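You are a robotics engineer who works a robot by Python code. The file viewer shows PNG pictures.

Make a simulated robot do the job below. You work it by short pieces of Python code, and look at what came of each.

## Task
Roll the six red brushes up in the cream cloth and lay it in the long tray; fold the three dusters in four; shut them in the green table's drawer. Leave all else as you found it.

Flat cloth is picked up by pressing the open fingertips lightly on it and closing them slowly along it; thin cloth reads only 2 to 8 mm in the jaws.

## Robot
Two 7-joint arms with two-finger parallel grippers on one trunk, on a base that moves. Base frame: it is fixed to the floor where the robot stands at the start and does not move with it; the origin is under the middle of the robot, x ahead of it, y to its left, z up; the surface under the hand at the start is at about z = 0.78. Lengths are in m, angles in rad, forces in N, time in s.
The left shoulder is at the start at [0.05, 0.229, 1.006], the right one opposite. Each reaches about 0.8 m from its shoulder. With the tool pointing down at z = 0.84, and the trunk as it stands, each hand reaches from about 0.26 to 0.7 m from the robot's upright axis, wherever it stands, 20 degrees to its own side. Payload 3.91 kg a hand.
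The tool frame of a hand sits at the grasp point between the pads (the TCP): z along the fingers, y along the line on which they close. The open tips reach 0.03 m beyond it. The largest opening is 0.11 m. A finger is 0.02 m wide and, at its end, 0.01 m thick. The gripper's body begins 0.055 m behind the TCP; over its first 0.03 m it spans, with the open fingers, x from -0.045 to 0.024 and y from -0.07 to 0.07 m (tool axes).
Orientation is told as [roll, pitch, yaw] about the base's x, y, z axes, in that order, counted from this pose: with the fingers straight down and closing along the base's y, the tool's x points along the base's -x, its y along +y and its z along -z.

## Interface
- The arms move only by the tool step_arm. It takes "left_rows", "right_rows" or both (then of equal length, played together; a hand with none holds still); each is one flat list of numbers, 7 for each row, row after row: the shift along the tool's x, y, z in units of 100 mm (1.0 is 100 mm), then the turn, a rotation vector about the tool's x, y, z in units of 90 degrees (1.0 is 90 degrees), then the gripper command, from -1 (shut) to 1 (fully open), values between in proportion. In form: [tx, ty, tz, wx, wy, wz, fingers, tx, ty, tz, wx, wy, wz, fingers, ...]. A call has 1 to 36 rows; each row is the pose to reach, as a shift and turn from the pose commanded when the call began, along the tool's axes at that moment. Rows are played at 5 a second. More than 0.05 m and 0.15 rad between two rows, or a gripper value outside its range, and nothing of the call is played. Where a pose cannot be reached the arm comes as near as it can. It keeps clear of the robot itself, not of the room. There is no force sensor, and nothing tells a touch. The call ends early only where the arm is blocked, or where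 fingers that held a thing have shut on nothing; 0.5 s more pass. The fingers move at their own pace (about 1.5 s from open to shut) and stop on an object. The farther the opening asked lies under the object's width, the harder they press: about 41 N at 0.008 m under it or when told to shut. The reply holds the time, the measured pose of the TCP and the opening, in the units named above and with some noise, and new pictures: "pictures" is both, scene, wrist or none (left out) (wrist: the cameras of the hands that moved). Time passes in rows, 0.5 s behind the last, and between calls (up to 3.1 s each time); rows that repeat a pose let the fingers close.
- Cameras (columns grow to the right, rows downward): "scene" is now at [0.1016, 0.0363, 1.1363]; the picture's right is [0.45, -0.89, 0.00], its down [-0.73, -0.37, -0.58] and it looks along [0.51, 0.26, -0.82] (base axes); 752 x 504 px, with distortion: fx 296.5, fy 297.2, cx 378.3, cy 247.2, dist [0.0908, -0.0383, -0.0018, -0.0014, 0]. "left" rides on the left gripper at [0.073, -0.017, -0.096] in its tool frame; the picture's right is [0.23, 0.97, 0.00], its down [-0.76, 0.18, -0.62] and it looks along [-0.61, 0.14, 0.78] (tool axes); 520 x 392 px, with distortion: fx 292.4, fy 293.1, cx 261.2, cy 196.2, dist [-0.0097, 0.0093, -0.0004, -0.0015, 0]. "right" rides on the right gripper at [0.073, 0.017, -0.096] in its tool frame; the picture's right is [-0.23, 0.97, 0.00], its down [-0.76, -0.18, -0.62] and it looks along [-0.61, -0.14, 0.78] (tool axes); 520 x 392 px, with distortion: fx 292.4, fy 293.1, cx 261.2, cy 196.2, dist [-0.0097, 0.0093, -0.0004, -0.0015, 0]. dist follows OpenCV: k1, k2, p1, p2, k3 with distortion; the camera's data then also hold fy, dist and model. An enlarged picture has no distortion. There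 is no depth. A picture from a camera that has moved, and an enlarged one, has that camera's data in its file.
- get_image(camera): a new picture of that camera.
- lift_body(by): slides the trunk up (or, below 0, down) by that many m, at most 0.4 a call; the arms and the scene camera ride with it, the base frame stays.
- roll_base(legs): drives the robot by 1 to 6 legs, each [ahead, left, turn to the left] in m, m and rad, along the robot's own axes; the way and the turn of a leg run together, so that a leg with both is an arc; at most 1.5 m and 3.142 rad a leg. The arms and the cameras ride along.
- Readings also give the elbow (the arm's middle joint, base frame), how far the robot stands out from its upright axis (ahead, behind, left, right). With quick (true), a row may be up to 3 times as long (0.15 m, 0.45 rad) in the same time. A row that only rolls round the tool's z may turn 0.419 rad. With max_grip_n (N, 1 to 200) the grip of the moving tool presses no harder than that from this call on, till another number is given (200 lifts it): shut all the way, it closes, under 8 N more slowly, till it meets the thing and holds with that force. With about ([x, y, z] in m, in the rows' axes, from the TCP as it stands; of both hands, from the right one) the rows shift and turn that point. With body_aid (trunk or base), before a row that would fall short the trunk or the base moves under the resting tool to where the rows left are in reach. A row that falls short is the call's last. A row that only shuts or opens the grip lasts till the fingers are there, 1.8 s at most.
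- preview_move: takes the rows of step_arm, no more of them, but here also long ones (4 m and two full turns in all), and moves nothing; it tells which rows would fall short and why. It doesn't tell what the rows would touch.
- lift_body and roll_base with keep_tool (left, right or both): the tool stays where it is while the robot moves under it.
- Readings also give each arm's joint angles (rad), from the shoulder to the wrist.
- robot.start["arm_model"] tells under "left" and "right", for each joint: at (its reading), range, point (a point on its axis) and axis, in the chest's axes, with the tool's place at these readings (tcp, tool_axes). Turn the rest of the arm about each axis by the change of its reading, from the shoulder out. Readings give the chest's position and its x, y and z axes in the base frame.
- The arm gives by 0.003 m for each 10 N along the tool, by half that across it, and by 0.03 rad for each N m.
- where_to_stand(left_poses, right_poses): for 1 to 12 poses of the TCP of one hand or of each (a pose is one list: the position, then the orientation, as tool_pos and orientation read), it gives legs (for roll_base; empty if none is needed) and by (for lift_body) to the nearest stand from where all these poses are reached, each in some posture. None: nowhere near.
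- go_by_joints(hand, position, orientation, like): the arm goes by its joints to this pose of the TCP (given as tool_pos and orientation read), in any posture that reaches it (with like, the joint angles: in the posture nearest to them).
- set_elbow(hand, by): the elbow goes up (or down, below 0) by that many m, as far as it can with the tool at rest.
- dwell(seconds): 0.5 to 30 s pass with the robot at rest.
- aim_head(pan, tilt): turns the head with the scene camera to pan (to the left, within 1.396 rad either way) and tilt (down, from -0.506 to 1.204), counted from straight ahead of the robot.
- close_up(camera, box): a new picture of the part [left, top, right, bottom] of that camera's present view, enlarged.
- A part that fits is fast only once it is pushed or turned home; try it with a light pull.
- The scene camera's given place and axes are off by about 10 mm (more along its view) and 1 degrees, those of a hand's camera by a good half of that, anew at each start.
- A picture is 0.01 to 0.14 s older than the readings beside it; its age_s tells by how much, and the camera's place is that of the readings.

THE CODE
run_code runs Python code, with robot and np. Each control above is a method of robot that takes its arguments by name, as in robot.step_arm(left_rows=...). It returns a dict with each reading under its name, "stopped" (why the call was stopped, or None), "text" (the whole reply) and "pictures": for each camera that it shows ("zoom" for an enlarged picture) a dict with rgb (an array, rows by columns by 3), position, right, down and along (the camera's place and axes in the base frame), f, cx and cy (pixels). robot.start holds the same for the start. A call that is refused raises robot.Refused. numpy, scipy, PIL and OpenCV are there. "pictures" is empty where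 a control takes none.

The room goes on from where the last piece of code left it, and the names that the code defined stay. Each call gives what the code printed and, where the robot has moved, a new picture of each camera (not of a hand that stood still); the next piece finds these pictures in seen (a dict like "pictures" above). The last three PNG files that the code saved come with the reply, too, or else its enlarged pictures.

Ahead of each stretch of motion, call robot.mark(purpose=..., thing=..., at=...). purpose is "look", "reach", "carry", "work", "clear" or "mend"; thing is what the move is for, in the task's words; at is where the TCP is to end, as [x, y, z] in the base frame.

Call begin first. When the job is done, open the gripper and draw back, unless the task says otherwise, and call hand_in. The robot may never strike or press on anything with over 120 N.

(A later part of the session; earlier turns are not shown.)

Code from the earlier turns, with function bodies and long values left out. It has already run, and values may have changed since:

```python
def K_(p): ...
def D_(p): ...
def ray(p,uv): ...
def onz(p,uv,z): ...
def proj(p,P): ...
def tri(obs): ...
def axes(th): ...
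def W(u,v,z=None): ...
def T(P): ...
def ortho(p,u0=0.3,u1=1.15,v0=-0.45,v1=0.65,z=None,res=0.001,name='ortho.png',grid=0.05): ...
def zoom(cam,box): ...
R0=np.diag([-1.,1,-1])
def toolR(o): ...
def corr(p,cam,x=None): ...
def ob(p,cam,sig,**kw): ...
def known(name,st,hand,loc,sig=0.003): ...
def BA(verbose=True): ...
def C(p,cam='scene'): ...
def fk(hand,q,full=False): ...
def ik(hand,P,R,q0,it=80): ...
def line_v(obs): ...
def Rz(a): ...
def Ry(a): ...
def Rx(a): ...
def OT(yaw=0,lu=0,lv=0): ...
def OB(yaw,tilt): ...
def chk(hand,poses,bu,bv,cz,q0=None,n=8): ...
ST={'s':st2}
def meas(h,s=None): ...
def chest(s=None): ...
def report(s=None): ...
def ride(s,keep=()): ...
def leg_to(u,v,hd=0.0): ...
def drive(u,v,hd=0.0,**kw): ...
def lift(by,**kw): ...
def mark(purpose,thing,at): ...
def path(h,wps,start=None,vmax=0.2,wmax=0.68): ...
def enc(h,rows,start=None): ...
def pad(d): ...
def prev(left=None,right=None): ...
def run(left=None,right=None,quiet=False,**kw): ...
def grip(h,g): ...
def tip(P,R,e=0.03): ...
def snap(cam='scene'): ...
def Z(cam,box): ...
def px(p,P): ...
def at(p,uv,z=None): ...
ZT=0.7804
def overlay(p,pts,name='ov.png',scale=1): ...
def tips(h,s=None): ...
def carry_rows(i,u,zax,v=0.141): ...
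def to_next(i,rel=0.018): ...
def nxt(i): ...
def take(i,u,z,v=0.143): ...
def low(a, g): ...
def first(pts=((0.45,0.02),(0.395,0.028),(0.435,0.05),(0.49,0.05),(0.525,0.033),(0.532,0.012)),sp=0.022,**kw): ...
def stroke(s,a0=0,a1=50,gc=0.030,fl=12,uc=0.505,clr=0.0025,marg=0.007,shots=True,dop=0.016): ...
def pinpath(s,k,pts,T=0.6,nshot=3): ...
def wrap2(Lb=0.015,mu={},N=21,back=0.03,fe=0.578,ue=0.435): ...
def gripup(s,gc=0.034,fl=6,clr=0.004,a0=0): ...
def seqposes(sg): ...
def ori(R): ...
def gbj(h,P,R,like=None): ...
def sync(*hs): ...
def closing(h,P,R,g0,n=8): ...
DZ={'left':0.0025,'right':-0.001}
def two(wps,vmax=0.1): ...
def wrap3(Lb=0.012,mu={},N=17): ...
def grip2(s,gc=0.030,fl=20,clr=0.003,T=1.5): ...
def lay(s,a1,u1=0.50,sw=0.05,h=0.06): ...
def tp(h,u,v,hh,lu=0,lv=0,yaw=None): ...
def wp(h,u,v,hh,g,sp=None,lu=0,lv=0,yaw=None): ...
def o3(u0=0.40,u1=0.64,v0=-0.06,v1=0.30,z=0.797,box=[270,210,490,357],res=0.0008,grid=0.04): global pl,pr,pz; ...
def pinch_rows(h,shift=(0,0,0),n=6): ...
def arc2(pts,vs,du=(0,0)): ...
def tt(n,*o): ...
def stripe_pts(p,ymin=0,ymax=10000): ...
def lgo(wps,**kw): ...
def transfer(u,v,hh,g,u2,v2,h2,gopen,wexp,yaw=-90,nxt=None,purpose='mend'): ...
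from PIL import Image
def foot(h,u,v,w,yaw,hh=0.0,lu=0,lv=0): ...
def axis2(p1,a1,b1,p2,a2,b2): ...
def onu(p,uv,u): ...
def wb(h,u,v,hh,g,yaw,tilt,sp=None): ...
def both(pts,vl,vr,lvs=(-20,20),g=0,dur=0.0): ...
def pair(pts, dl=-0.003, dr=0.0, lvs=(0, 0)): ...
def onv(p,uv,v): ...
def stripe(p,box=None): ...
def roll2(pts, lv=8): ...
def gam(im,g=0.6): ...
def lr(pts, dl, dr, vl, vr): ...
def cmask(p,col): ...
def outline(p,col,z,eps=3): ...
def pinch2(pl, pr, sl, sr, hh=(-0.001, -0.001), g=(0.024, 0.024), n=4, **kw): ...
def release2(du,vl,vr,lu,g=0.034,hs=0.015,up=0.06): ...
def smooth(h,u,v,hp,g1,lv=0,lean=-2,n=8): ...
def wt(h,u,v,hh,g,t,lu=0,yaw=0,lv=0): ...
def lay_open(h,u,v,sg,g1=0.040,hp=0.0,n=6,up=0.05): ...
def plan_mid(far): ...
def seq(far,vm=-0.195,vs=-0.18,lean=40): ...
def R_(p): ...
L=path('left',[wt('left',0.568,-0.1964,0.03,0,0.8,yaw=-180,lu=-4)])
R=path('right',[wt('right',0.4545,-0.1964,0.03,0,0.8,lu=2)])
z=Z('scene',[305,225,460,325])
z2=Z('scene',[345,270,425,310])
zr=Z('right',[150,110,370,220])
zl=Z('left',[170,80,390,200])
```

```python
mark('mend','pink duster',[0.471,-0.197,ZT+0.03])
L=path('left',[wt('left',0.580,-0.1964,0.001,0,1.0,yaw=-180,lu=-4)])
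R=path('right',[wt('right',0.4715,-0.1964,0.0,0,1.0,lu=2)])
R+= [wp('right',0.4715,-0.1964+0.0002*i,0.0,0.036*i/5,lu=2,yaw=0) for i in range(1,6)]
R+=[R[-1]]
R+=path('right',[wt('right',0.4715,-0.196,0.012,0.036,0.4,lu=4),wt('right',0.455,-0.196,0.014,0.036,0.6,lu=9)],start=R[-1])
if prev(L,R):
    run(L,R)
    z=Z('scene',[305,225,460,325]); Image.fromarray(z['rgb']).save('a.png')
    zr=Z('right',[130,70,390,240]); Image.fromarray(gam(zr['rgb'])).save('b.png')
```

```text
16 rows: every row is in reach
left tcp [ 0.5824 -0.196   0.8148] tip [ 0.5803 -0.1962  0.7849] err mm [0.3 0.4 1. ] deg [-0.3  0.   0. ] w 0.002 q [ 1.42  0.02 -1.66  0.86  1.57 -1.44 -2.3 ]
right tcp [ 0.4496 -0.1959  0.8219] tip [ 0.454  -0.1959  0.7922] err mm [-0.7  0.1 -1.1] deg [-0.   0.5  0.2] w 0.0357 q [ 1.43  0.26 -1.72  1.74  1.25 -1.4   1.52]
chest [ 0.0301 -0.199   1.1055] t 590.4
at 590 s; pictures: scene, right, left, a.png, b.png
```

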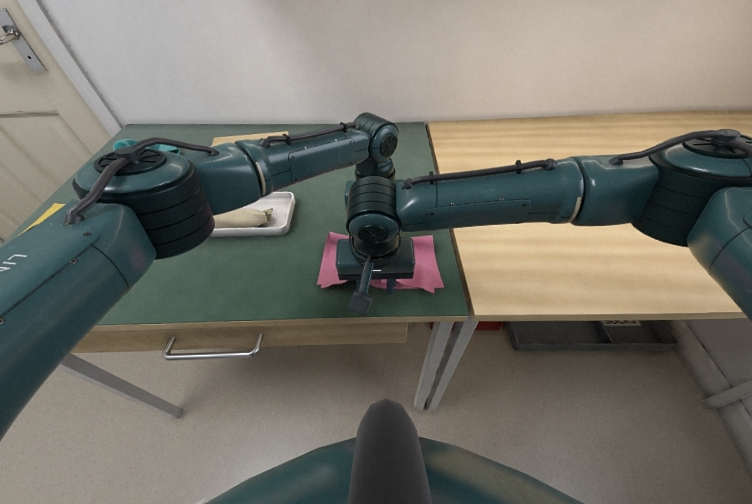

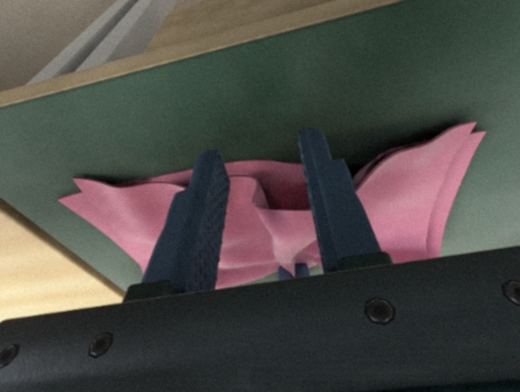

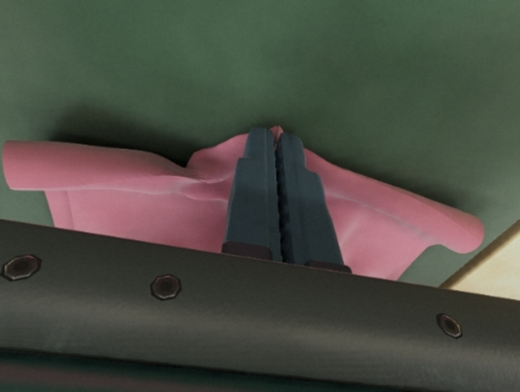

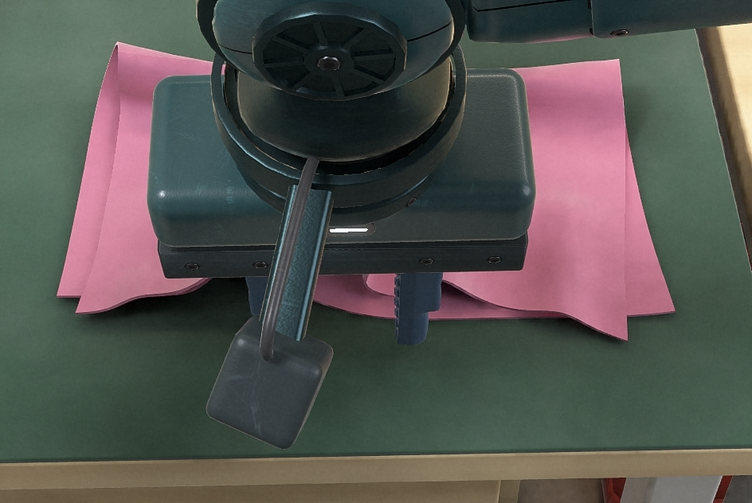

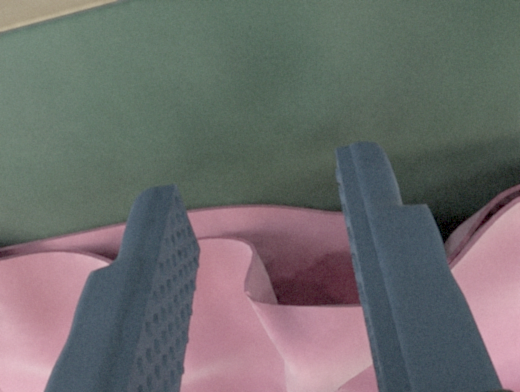

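```python
zs=Z('scene',[335,268,425,318]); Image.fromarray(gam(zs['rgb'])).save('a.png')
zr=Z('right',[170,110,430,260]); Image.fromarray(gam(zr['rgb'],0.5)).save('b.png')
print(zs['rgb'].shape,zr['rgb'].shape)
for n,uv in dict(bl=(57,295),br=(675,313),tl=(77,312),tr=(627,340),bm=(360,315),bm2=(470,318)).items(): print(n,at(z,uv,ZT+0.001).round(4))
```

```text
(503, 752, 3) (392, 520, 3)
bl [ 0.4762 -0.0795  0.7814]
br [ 0.4621 -0.3154  0.7814]
tl [ 0.4682 -0.0882  0.7814]
tr [ 0.4507 -0.2956  0.7814]
bm [ 0.4642 -0.1962  0.7814]
bm2 [ 0.4618 -0.2378  0.7814]
at 590 s; pictures: a.png, b.png
```

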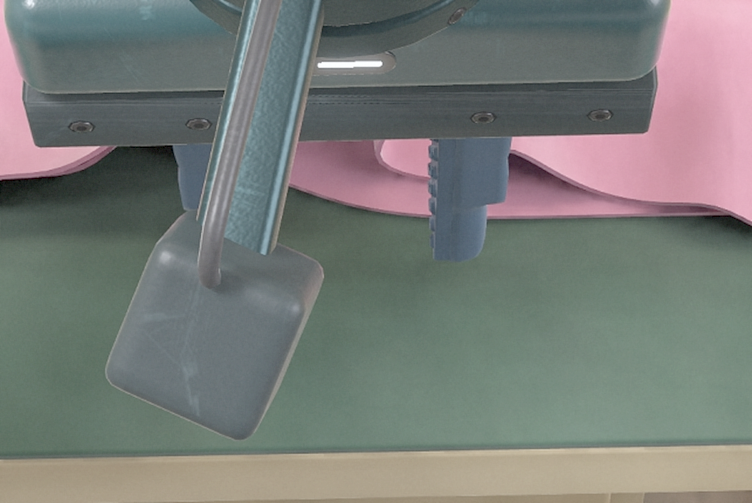

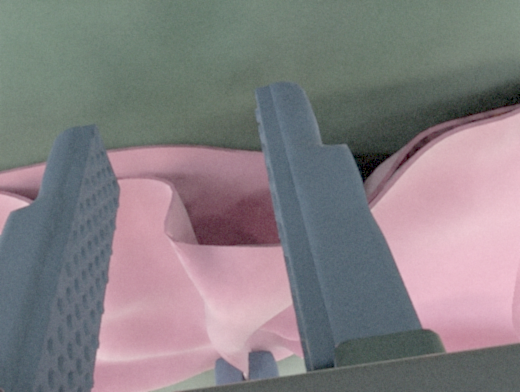

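```python
def hz(P): P=np.array(P); return np.array([P[0],P[1],P[2]-ZT]).round(4)
print('right cam, flat assumption')
for n,uv in dict(b0=(10,171),b1=(110,150),b2=(170,146),b3=(215,148),b4=(260,151),t0=(10,195),t1=(130,178),t2=(165,180)).items(): print(n,hz(at(zr,uv,ZT+0.001)))
print('scene flat')
for n,uv in dict(b0=(600,218),b1=(430,217),b2=(380,212),b3=(330,200),b4=(292,186),t1=(425,178),t2=(385,165)).items(): print(n,hz(at(zs,uv,ZT+0.001)))
for U in (0.460,0.465,0.470):
    print('U',U)
    print(' r',[tuple(hz(onu(zr,uv,U))[1:]) for uv in [(215,148),(260,151),(368,200),(390,165),(425,132),(470,120),(515,108)]])
    print(' s',[tuple(hz(onu(zs,uv,U))[1:]) for uv in [(380,212),(330,200),(292,186),(108,147),(70,170),(5,179)]])
print(' top arch r',[tuple(hz(onu(zr,uv,0.474))[1:]) for uv in [(165,180),(170,235),(200,245),(275,245)]])
print('finger',hz(at(zs,(460,260),ZT+0.0105)),[hz(x) for x in tips('right')])
```

```text
right cam, flat assumption
b0 [ 0.4616 -0.2447  0.001 ]
b1 [ 0.4612 -0.2154  0.001 ]
b2 [ 0.4639 -0.1992  0.001 ]
b3 [ 0.4676 -0.1875  0.001 ]
b4 [ 0.4718 -0.1758  0.001 ]
t0 [ 0.4702 -0.2488  0.001 ]
t1 [ 0.4725 -0.2131  0.001 ]
t2 [ 0.4758 -0.2037  0.001 ]
scene flat
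b0 [ 0.4607 -0.2469  0.001 ]
b1 [ 0.4619 -0.2094  0.001 ]
b2 [ 0.4635 -0.1984  0.001 ]
b3 [ 0.4669 -0.1874  0.001 ]
b4 [ 0.4709 -0.1789  0.001 ]
t1 [ 0.4722 -0.2087  0.001 ]
t2 [ 0.476  -0.1998  0.001 ]
U 0.46
 r [(np.float64(-0.1867), np.float64(-0.7703)), (np.float64(-0.1758), np.float64(-0.766)), (np.float64(-0.1553), np.float64(-0.7439)), (np.float64(-0.1483), np.float64(-0.7531)), (np.float64(-0.1382), np.float64(-0.7616)), (np.float64(-0.1279), np.float64(-0.7628)), (np.float64(-0.1178), np.float64(-0.7639))]
 s [(np.float64(-0.1984), np.float64(-0.774)), (np.float64(-0.1876), np.float64(-0.7689)), (np.float64(-0.1796), np.float64(-0.7632)), (np.float64(-0.1415), np.float64(-0.747)), (np.float64(-0.1326), np.float64(-0.7553)), (np.float64(-0.1184), np.float64(-0.7582))]
U 0.465
 r [(np.float64(-0.1872), np.float64(-0.7763)), (np.float64(-0.1758), np.float64(-0.7717)), (np.float64(-0.1542), np.float64(-0.7484)), (np.float64(-0.1468), np.float64(-0.7581)), (np.float64(-0.1362), np.float64(-0.7671)), (np.float64(-0.1254), np.float64(-0.7683)), (np.float64(-0.1147), np.float64(-0.7695))]
 s [(np.float64(-0.1984), np.float64(-0.7817)), (np.float64(-0.1875), np.float64(-0.7765)), (np.float64(-0.1793), np.float64(-0.7706)), (np.float64(-0.1405), np.float64(-0.7543)), (np.float64(-0.1315), np.float64(-0.7626)), (np.float64(-0.117), np.float64(-0.7656))]
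U 0.47
 r [(np.float64(-0.1878), np.float64(-0.7822)), (np.float64(-0.1758), np.float64(-0.7774)), (np.float64(-0.1531), np.float64(-0.753)), (np.float64(-0.1453), np.float64(-0.7631)), (np.float64(-0.1342), np.float64(-0.7726)), (np.float64(-0.1229), np.float64(-0.7738)), (np.float64(-0.1116), np.float64(-0.7751))]
 s [(np.float64(-0.1984), np.float64(-0.7894)), (np.float64(-0.1873), np.float64(-0.784)), (np.float64(-0.179), np.float64(-0.7781)), (np.float64(-0.1396), np.float64(-0.7615)), (np.float64(-0.1304), np.float64(-0.77)), (np.float64(-0.1157), np.float64(-0.773))]
 top arch r [(np.float64(-0.2032), np.float64(-0.7775)), (np.float64(-0.2021), np.float64(-0.7565)), (np.float64(-0.1944), np.float64(-0.7515)), (np.float64(-0.1762), np.float64(-0.7475))]
finger [ 0.4448 -0.2153  0.0105] [array([ 0.464 , -0.2137,  0.0133]), array([ 0.464 , -0.2237,  0.0133]), array([ 0.4639, -0.178 ,  0.0133]), array([ 0.4638, -0.168 ,  0.0133]), array([ 0.4442, -0.2138,  0.0104]), array([ 0.4442, -0.2238,  0.0104]), array([ 0.4441, -0.1781,  0.0104]), array([ 0.4441, -0.1681,  0.0104])]
at 590 s; pictures: none, as the robot has not moved
```

```python
def OL(yaw,lean,roll=0): return Rz(yaw)@Rx(roll)@Ry(-lean)@R0
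def wl(h,u,v,hh,g,t,yaw,lean,roll=0):
    R=OL(yaw,lean,roll); return (tip([u,v,ZT+DZ[h]+hh],R),R,g,('t',t))
mark('mend','pink duster',[0.471,-0.192,ZT+0.03])
R=path('right',[wl('right',0.458,-0.193,0.04,0.037,0.6,-8,14,1),wl('right',0.481,-0.192,0.04,0.037,0.5,-15,20,2.5),wl('right',0.481,-0.192,0.0004,0.037,1.0,-15,20,2.5)])
if prev(None,R):
    run(None,R)
    zs=Z('scene',[335,258,425,318]); Image.fromarray(gam(zs['rgb'])).save('a.png')
    zr=Z('right',[140,90,400,240]); Image.fromarray(gam(zr['rgb'],0.5)).save('b.png')
```

```text
11 rows: every row is in reach
left tcp [ 0.5821 -0.1959  0.8149] tip [ 0.58   -0.1961  0.785 ] err mm [-0.   0.5  1.1] deg [-0.3 -0.1  0. ] w 0.002 q [ 1.41  0.02 -1.66  0.86  1.57 -1.44 -2.29]
right tcp [ 0.4701 -0.1905  0.8119] tip [ 0.4802 -0.1921  0.7837] err mm [-0.7  0.1  3.9] deg [-0.2  0.2 -0.1] w 0.0357 q [ 1.41  0.21 -1.77  1.73  1.03 -1.43  1.89]
chest [ 0.0295 -0.199   1.1064] t 593.1
at 593 s; pictures: scene, right, a.png, b.png
```

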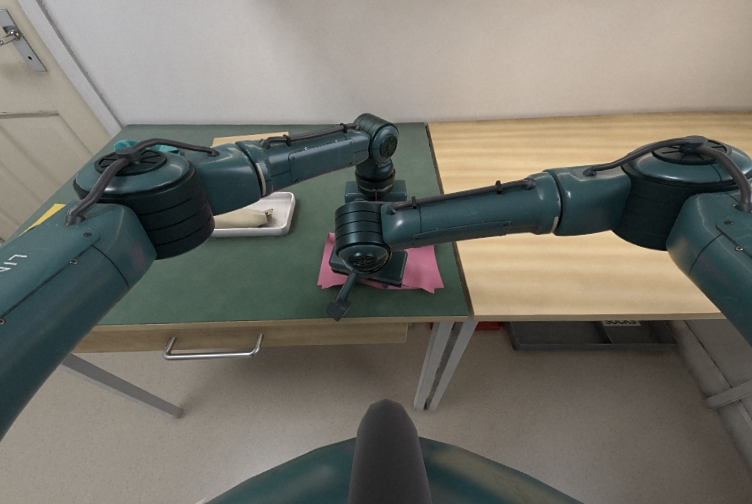

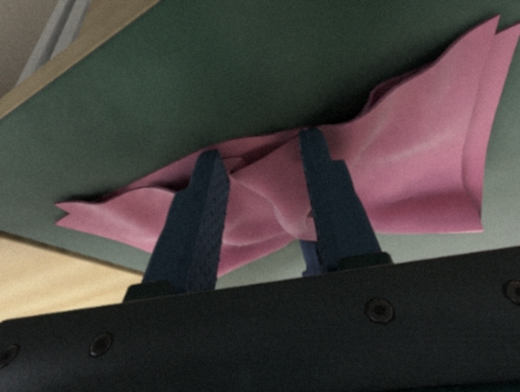

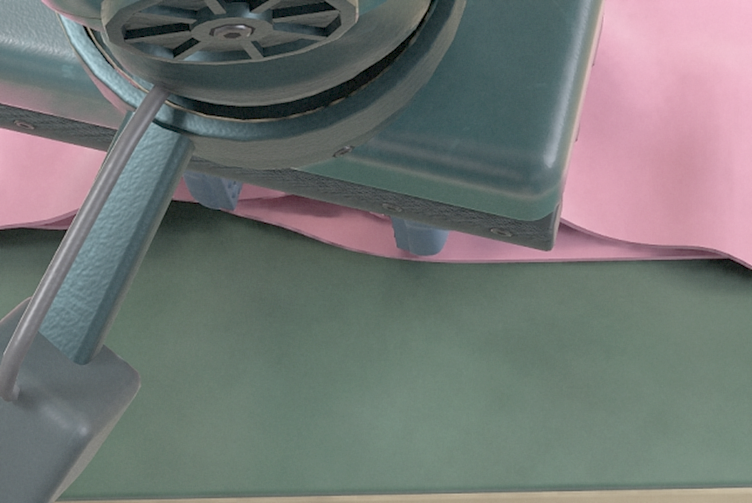

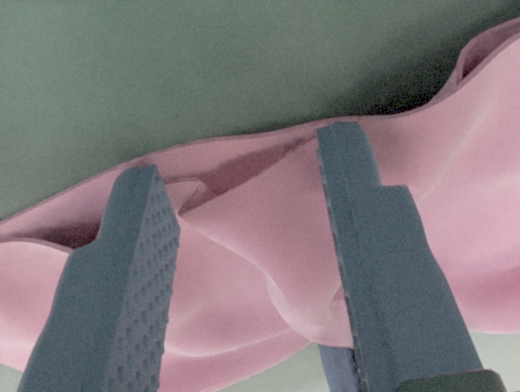

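```python
mark('mend','pink duster',[0.476,-0.175,ZT+0.03])
sh=np.array([np.sin(np.radians(15)),np.cos(np.radians(15)),0])*0.015+[0.001,0,-0.0003]
run(None,pinch_rows('right',sh,7))
zr=Z('right',[140,90,400,240]); Image.fromarray(gam(zr['rgb'],0.5)).save('c.png')
if ST['s']['right_grip_width']>0.001:
    L=path('left',[wt('left',0.582,-0.1964,0.03,0,0.8,yaw=-180,lu=-4)])
    R=path('right',[wl('right',0.480,-0.185,0.033,0,0.8,-8,15,1)])
    run(L,R)
zs=Z('scene',[305,215,460,325]); Image.fromarray(gam(zs['rgb'])).save('a.png')
zr=Z('right',[110,70,430,270]); Image.fromarray(gam(zr['rgb'],0.5)).save('b.png')
```

```text
left tcp [ 0.5815 -0.196   0.8149] tip [ 0.5795 -0.1962  0.785 ] err mm [-0.5  0.4  1.1] deg [-0.2 -0.1  0. ] w 0.002 q [ 1.41  0.02 -1.66  0.86  1.57 -1.44 -2.29]
right tcp [ 0.4751 -0.1776  0.8128] tip [ 0.4855 -0.1794  0.7847] err mm [-0.6 -1.5  5.1] deg [-0.6 -0.4 -0.5] w 0.0037 q [ 1.42  0.16 -1.78  1.68  1.04 -1.43  1.89]
chest [ 0.0291 -0.1993  1.1059] t 595.0
left tcp [ 0.5838 -0.1957  0.8429] tip [ 0.5816 -0.1958  0.813 ] err mm [-0.3  0.7  0.1] deg [-0.2  0.1 -0. ] w 0.002 q [ 1.47  0.03 -1.66  0.88  1.61 -1.48 -2.28]
right tcp [ 0.4725 -0.1843  0.8406] tip [ 0.4801 -0.1849  0.8116] err mm [ 0.3  0.1 -0.8] deg [-0.   0.4 -0. ] w 0.0034 q [ 1.47  0.22 -1.71  1.7   1.19 -1.43  1.68]
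chest [ 0.0304 -0.1989  1.1057] t 596.3
at 597 s; pictures: scene, right, left, c.png, a.png, b.png
```

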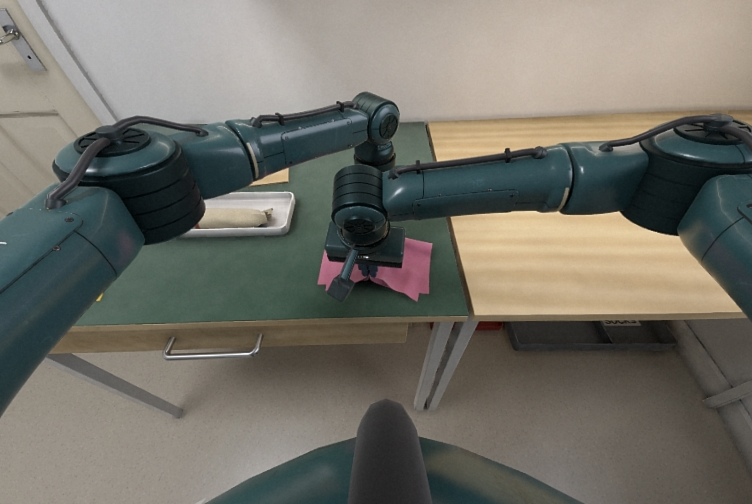

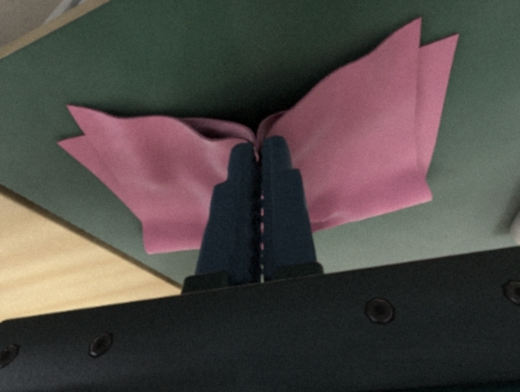

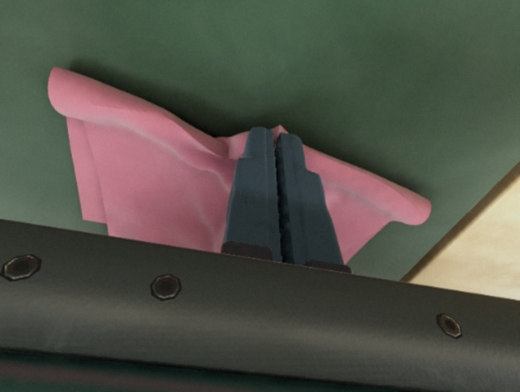

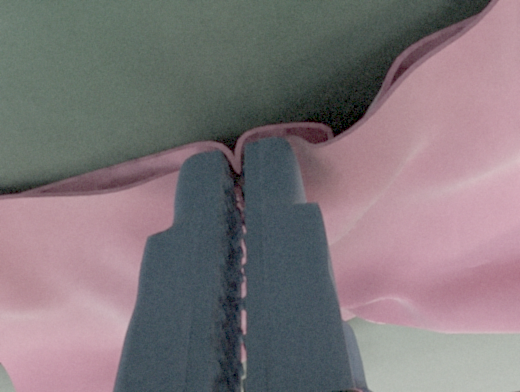

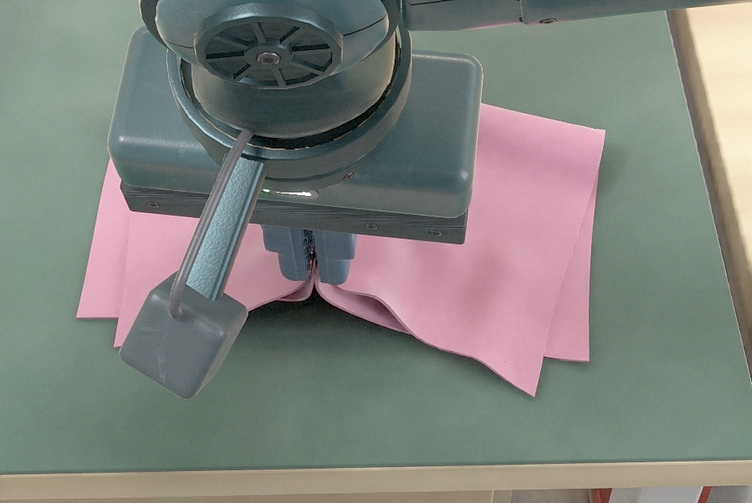

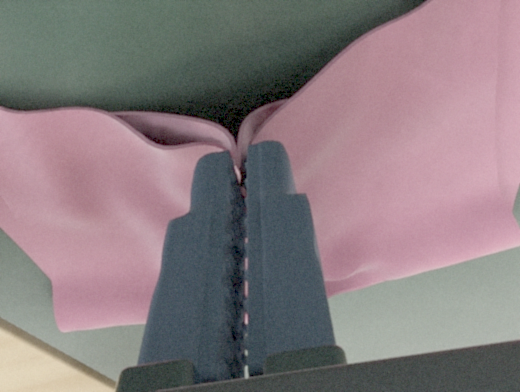

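```python
def pairpose(cu,cv,hh,s,th,la=10,lean=0):
    e=np.array([np.cos(np.radians(th)),np.sin(np.radians(th))])
    RL=Ry(-lean)@Rz(th)@OT(-180,-la,0); RR=Ry(-lean)@Rz(th)@OT(0,la,0)
    return (tip([cu+e[0]*s/2,cv+e[1]*s/2,ZT+DZ['left']+hh],RL),RL),(tip([cu-e[0]*s/2,cv-e[1]*s/2,ZT+DZ['right']+hh],RR),RR)
def pairpath(keys,g=0):
    L=[];R=[]
    for k in keys:
        a,b=pairpose(*k[:-1]); L.append((a[0],a[1],g,('t',k[-1]))); R.append((b[0],b[1],g,('t',k[-1])))
    return path('left',L),path('right',R)
mark('work','pink duster',[0.52,-0.12,ZT+0.17])
L,R=pairpath([(0.528,-0.19,0.085,0.106,-3,9,0,0.9),(0.526,-0.188,0.135,0.108,10,9,0,0.8),(0.523,-0.182,0.14,0.108,50,9,0,1.1),(0.52,-0.175,0.135,0.108,90,9,0,1.1)])
if prev(L,R):
    run(L,R)
    zs=Z('scene',[290,150,470,310]); Image.fromarray(gam(zs['rgb'])).save('a.png')
```

```text
20 rows: every row is in reach
left tcp [ 0.52  -0.115  0.947] tip [ 0.5201 -0.1198  0.9174] err mm [-0.   1.4 -0.5] deg [-0.4 -0.2  0.2] w 0.002 q [ 1.66  0.53 -1.6   1.6   1.72 -1.44 -0.5 ]
right tcp [ 0.5197 -0.2339  0.9423] tip [ 0.5195 -0.2292  0.9127] err mm [-0.3 -0.2 -1.7] deg [0.1 0.4 0. ] w 0.0031 q [ 1.56  0.38 -1.48  1.51  1.63 -1.52 -0.44]
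chest [ 0.0304 -0.1989  1.1063] t 601.1
at 602 s; pictures: scene, right, left, a.png
```

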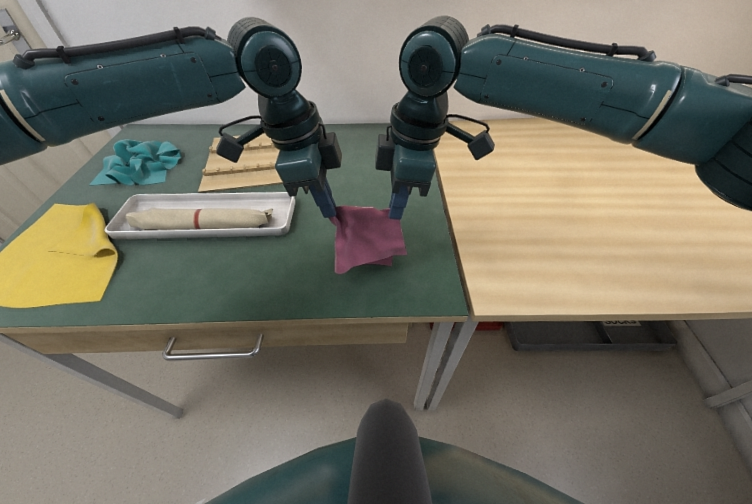

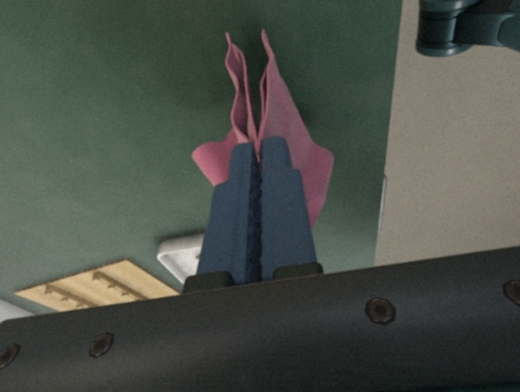

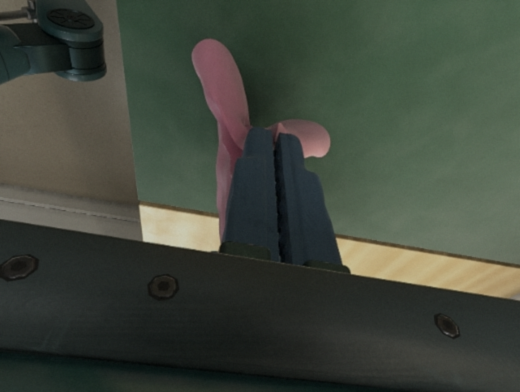

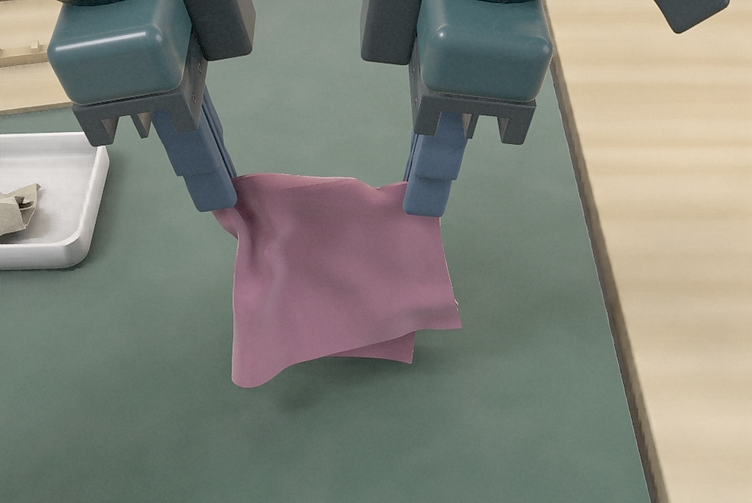

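```python
pl=snap('left'); pr=snap('right')
tt('near-left',(zs,(243,386)),(pl,(207,42)))
tt('near-right',(zs,(461,328)),(pr,(264,30)))
tt('other-right a',(zs,(413,362)),(pr,(226,33)))
tt('other-right b',(zs,(457,303)),(pr,(226,33)))
tt('near-left2',(zs,(243,386)),(pr,(333,152)))
tt('far-left',(pl,(328,140)),(pr,(193,154)))
zr=Z('right',[170,10,370,240]); Image.fromarray(gam(zr['rgb'])).save('b.png')
zl=Z('left',[160,20,360,240]); Image.fromarray(gam(zl['rgb'])).save('c.png')
```

```text
near-left [ 0.4753 -0.1239] h 0.0371 res 0.7
near-right [ 0.5073 -0.251 ] h 0.0420 res 3.2
other-right a [ 0.5446 -0.228 ] h -0.0405 res 5.6
other-right b [ 0.5329 -0.2518] h 0.0338 res 4.2
near-left2 [ 0.4706 -0.1284] h 0.0337 res 7.3
far-left [ 0.5855 -0.1752] h 0.0444 res 0.9
at 602 s; pictures: b.png, c.png
```

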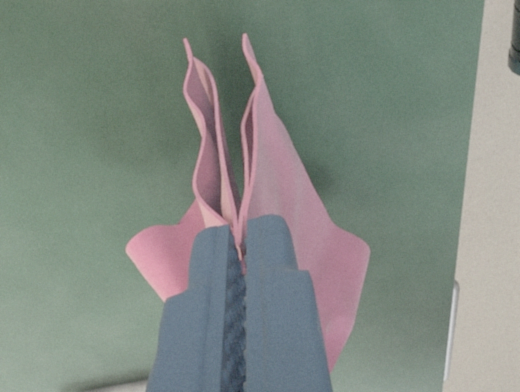

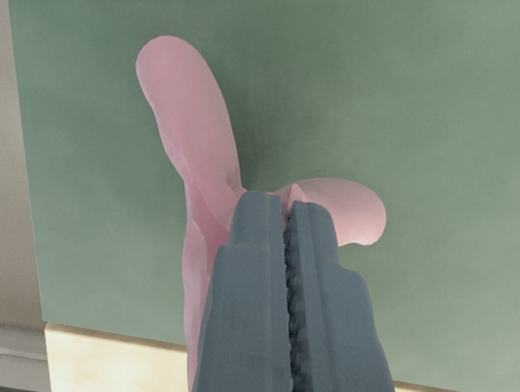

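```python
mark('carry','pink duster',[0.53,-0.12,ZT+0.15])
L,R=pairpath([(0.55,-0.175,0.122,0.110,90,9,40,1.4)])
L2,R2=pairpath([(0.55,-0.175,0.122,0.110,90,9,40,1.4),(0.50,-0.175,0.09,0.110,90,9,42,0.6),(0.45,-0.175,0.05,0.110,90,9,42,0.6),(0.397,-0.175,0.012,0.110,90,9,42,0.8)])
if prev(L2,R2):
    run(L,R)
    zs=Z('scene',[290,150,470,310]); Image.fromarray(gam(zs['rgb'])).save('a.png')
    pl=snap('left'); pr=snap('right')
```

```text
17 rows: every row is in reach
left tcp [ 0.5312 -0.1147  0.9268] tip [ 0.5502 -0.1195  0.9041] err mm [ 0.3  0.6 -0.8] deg [-0.4  0.2  0.2] w 0.002 q [ 1.63  0.66 -1.75  2.05  0.85 -1.18 -0.04]
right tcp [ 0.5309 -0.2348  0.9228] tip [ 0.5497 -0.2299  0.8999] err mm [-0.1 -0.1 -1.3] deg [0.2 0.5 0.2] w 0.0031 q [ 1.56  0.5  -1.68  1.97  0.83 -1.26 -0.01]
chest [ 0.0302 -0.199   1.1052] t 604.0
at 605 s; pictures: scene, right, left, a.png
```

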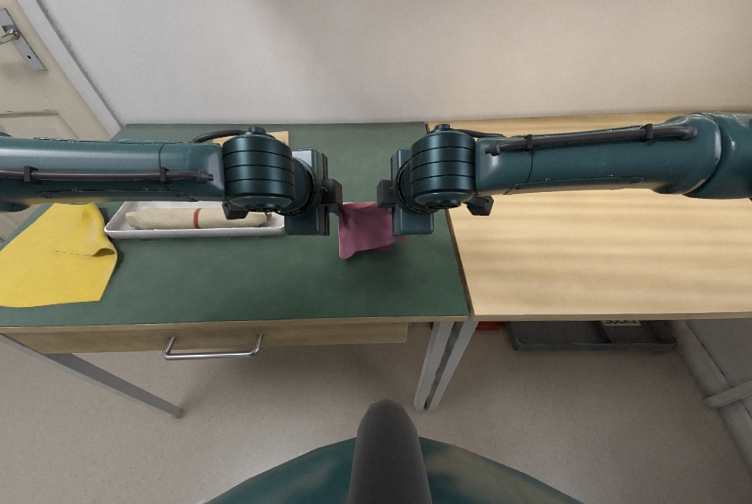

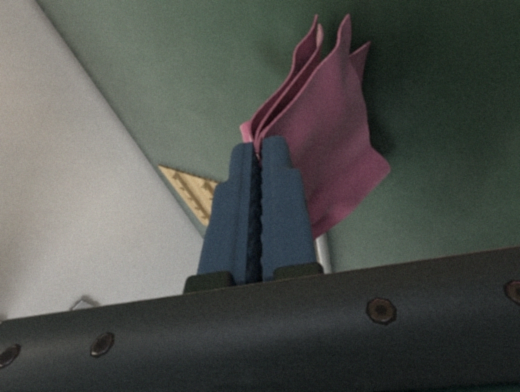

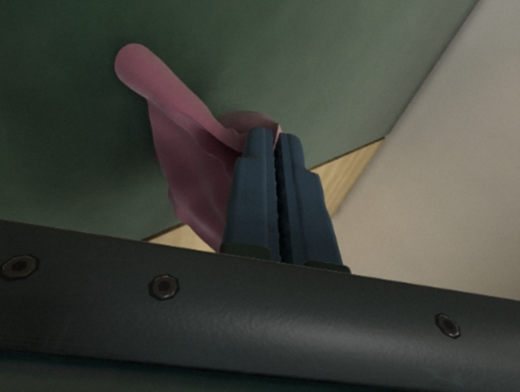

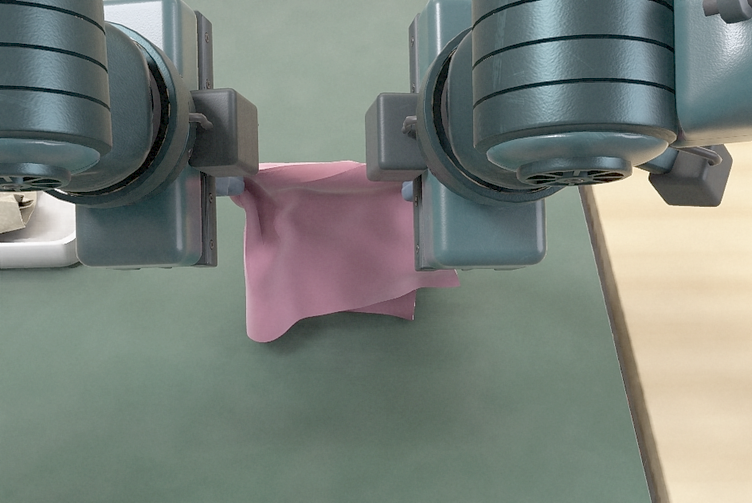

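```python
tt('near-left',(zs,(262,341)),(pl,(130,45)))
tt('near-right outer',(zs,(458,286)),(pr,(349,15)))
tt('near-right inner',(zs,(414,319)),(pr,(370,42)))
tt('near-left2',(zs,(262,341)),(pr,(389,168)))
zr=Z('right',[220,0,420,240]); Image.fromarray(gam(zr['rgb'])).save('b.png')
```

```text
near-left [ 0.531 -0.128] h 0.0071 res 0.9
near-right outer [ 0.5524 -0.253 ] h 0.0241 res 4.3
near-right inner [ 0.5516 -0.2257] h -0.0053 res 3.8
near-left2 [ 0.5252 -0.1295] h 0.0076 res 3.7
at 605 s; pictures: b.png
```

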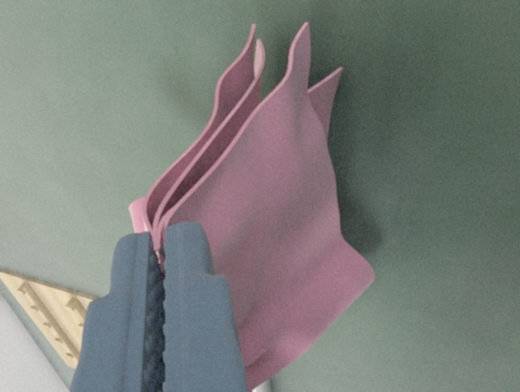

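```python
mark('carry','pink duster',[0.378,-0.12,ZT+0.035])
L,R=pairpath([(0.515,-0.175,0.111,0.110,90,9,42,0.5),(0.47,-0.175,0.092,0.110,90,9,44,0.5),(0.43,-0.175,0.055,0.110,90,9,44,0.6),(0.399,-0.175,0.012,0.110,90,9,44,0.8)])
if prev(L,R):
    run(L,R)
    zs=Z('scene',[300,230,460,350]); Image.fromarray(gam(zs['rgb'])).save('a.png')
```

```text
12 rows: every row is in reach
left tcp [ 0.3791 -0.1144  0.8159] tip [ 0.3997 -0.1192  0.7946] err mm [ 0.7  0.9 -0.3] deg [-0.5 -0.   0.3] w 0.002 q [ 1.29  0.62 -2.02  2.41  0.16 -1.5   0.4 ]
right tcp [ 0.3783 -0.234   0.8127] tip [ 0.3988 -0.2293  0.7913] err mm [-0.2  0.7 -0. ] deg [ 0.1  0.2 -0. ] w 0.0031 q [ 1.25  0.43 -1.96  2.31  0.24 -1.58  0.42]
chest [ 0.0301 -0.199   1.1059] t 608.5
at 609 s; pictures: scene, right, left, a.png
```

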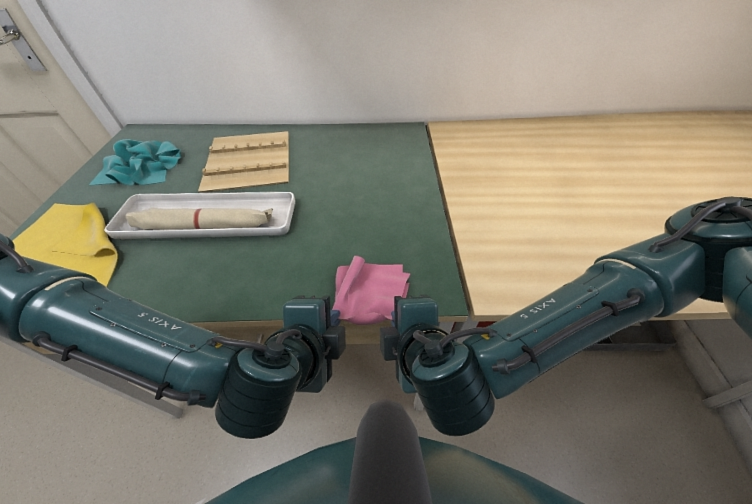

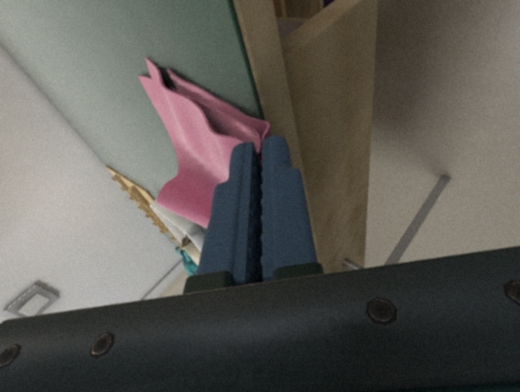

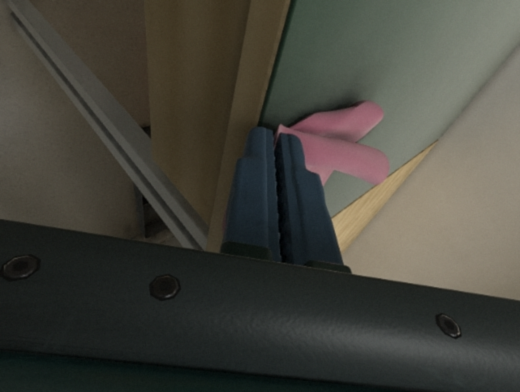

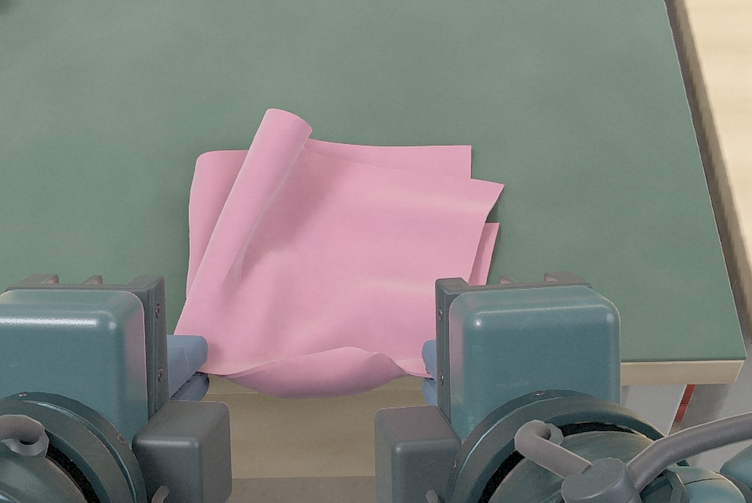

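```python
mark('clear','pink duster',[0.37,-0.06,ZT+0.07])
def relpair(h,sg):
    return path(h,[wp(h,0.398,-0.175+sg*0.055,0.010,0.026,('t',0.7),lu=44,lv=-sg*9),wp(h,0.392,-0.175+sg*0.095,0.016,0.030,('t',0.7),lu=42,lv=-sg*9),wp(h,0.40,-0.175+sg*0.125,0.06,0.034,('t',0.7),lu=30,lv=-sg*6)])
L=relpair('left',1); R=relpair('right',-1)
if prev(L,R):
    run(L,R)
    zs=Z('scene',[300,230,460,350]); Image.fromarray(gam(zs['rgb'])).save('a.png')
```

```text
11 rows: every row is in reach
left tcp [ 0.3859 -0.047   0.8682] tip [ 0.401  -0.0499  0.8425] err mm [ 0.9  0.3 -0.5] deg [-0.6 -0.3  0.1] w 0.035 q [ 1.54  0.92 -1.89  2.5   0.73 -1.33  0.19]
right tcp [ 0.3855 -0.3022  0.865 ] tip [ 0.4005 -0.2993  0.8392] err mm [ 0.5  0.6 -0.2] deg [ 0.2 -0.   0.1] w 0.033 q [ 1.46  0.71 -1.8   2.44  0.74 -1.46  0.28]
chest [ 0.0301 -0.199   1.1054] t 611.8
at 612 s; pictures: scene, right, left, a.png
```

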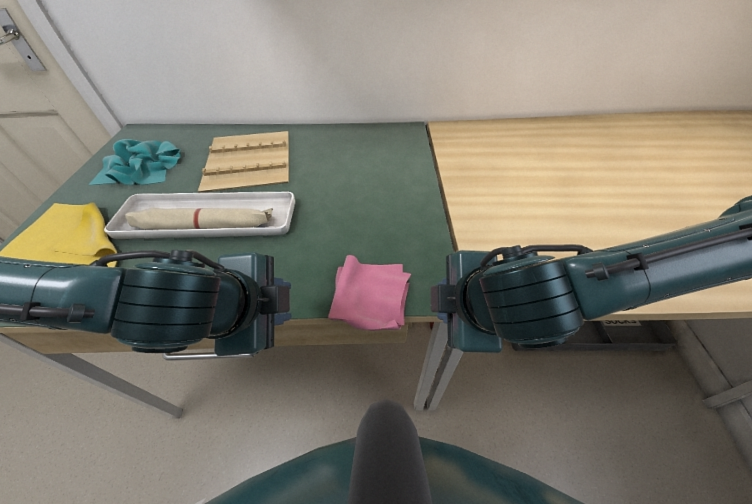

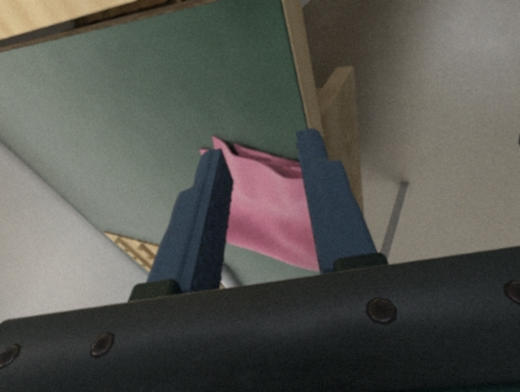

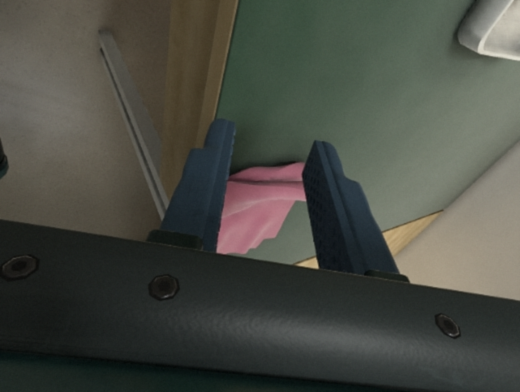

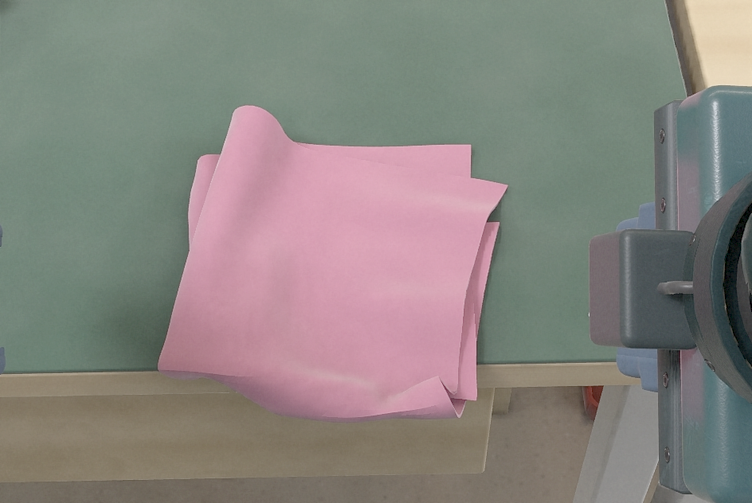

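```python
ortho(zs,0.35,0.60,-0.30,-0.06,z=ZT+0.005,res=0.0004,name='a.png')
print(outline(zs,'pink',ZT+0.006,3))
zy=Z('scene',[0,130,200,280]); Image.fromarray(zy['rgb']).save('b.png')
zl=Z('left',[190,130,350,270]); Image.fromarray(gam(zl['rgb'])).save('c.png')
```

```text
[((239, 107), [0.5395, -0.134]), ((222, 153), [0.5123, -0.1276]), ((205, 154), [0.5119, -0.1198]), ((198, 161), [0.508, -0.1169]), ((189, 205), [0.4836, -0.1147]), ((189, 251), [0.4594, -0.1167]), ((159, 356), [0.4093, -0.1085]), ((159, 371), [0.4026, -0.1091]), ((171, 377), [0.3999, -0.1142]), ((203, 376), [0.4, -0.1271]), ((217, 380), [0.3982, -0.1328]), ((266, 409), [0.3852, -0.153]), ((287, 416), [0.3821, -0.1613]), ((345, 422), [0.3791, -0.1841]), ((460, 416), [0.3806, -0.229]), ((465, 401), [0.3869, -0.2314]), ((477, 397), [0.3885, -0.2362]), ((476, 337), [0.415, -0.2377]), ((499, 225), [0.4695, -0.2515]), ((486, 220), [0.4723, -0.246]), ((506, 185), [0.4909, -0.2564]), ((470, 175), [0.4968, -0.2406]), ((469, 144), [0.5144, -0.2414]), ((302, 143), [0.5171, -0.1643]), ((290, 139), [0.5196, -0.1587]), ((264, 109), [0.5379, -0.1459]), ((253, 105), [0.5405, -0.1406])]
at 612 s; pictures: a.png, b.png, c.png
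```

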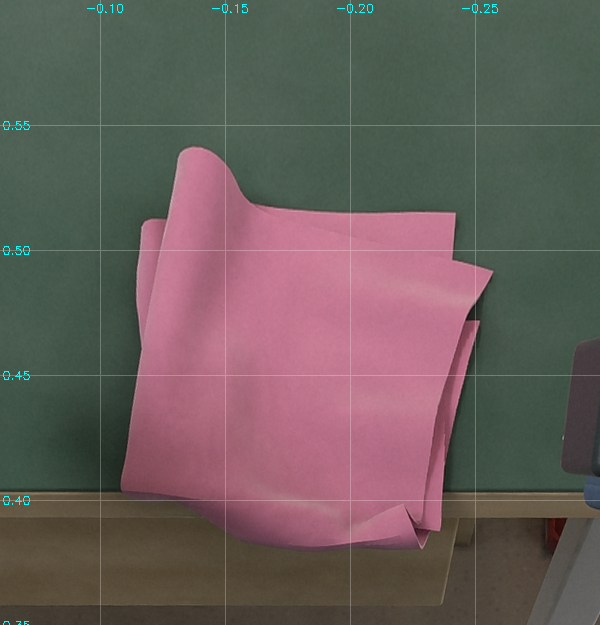

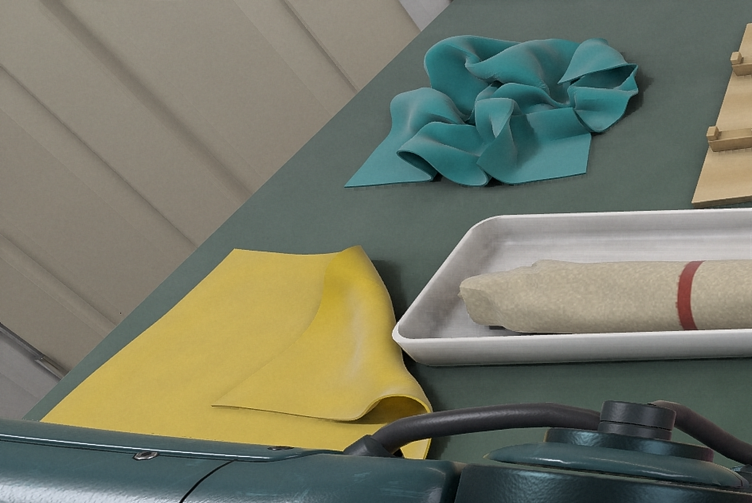

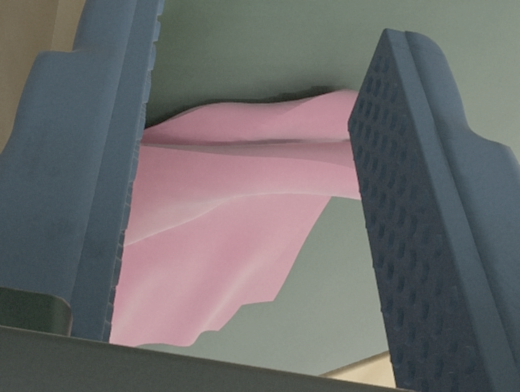

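```python
zr=Z('right',[190,115,330,225]); Image.fromarray(gam(zr['rgb'])).save('c.png')
z2=Z('scene',[375,255,425,335]); Image.fromarray(z2['rgb']).save('a.png')
z3=Z('scene',[365,300,420,337]); Image.fromarray(z3['rgb']).save('b.png')
```

```text
at 612 s; pictures: c.png, a.png, b.png
```

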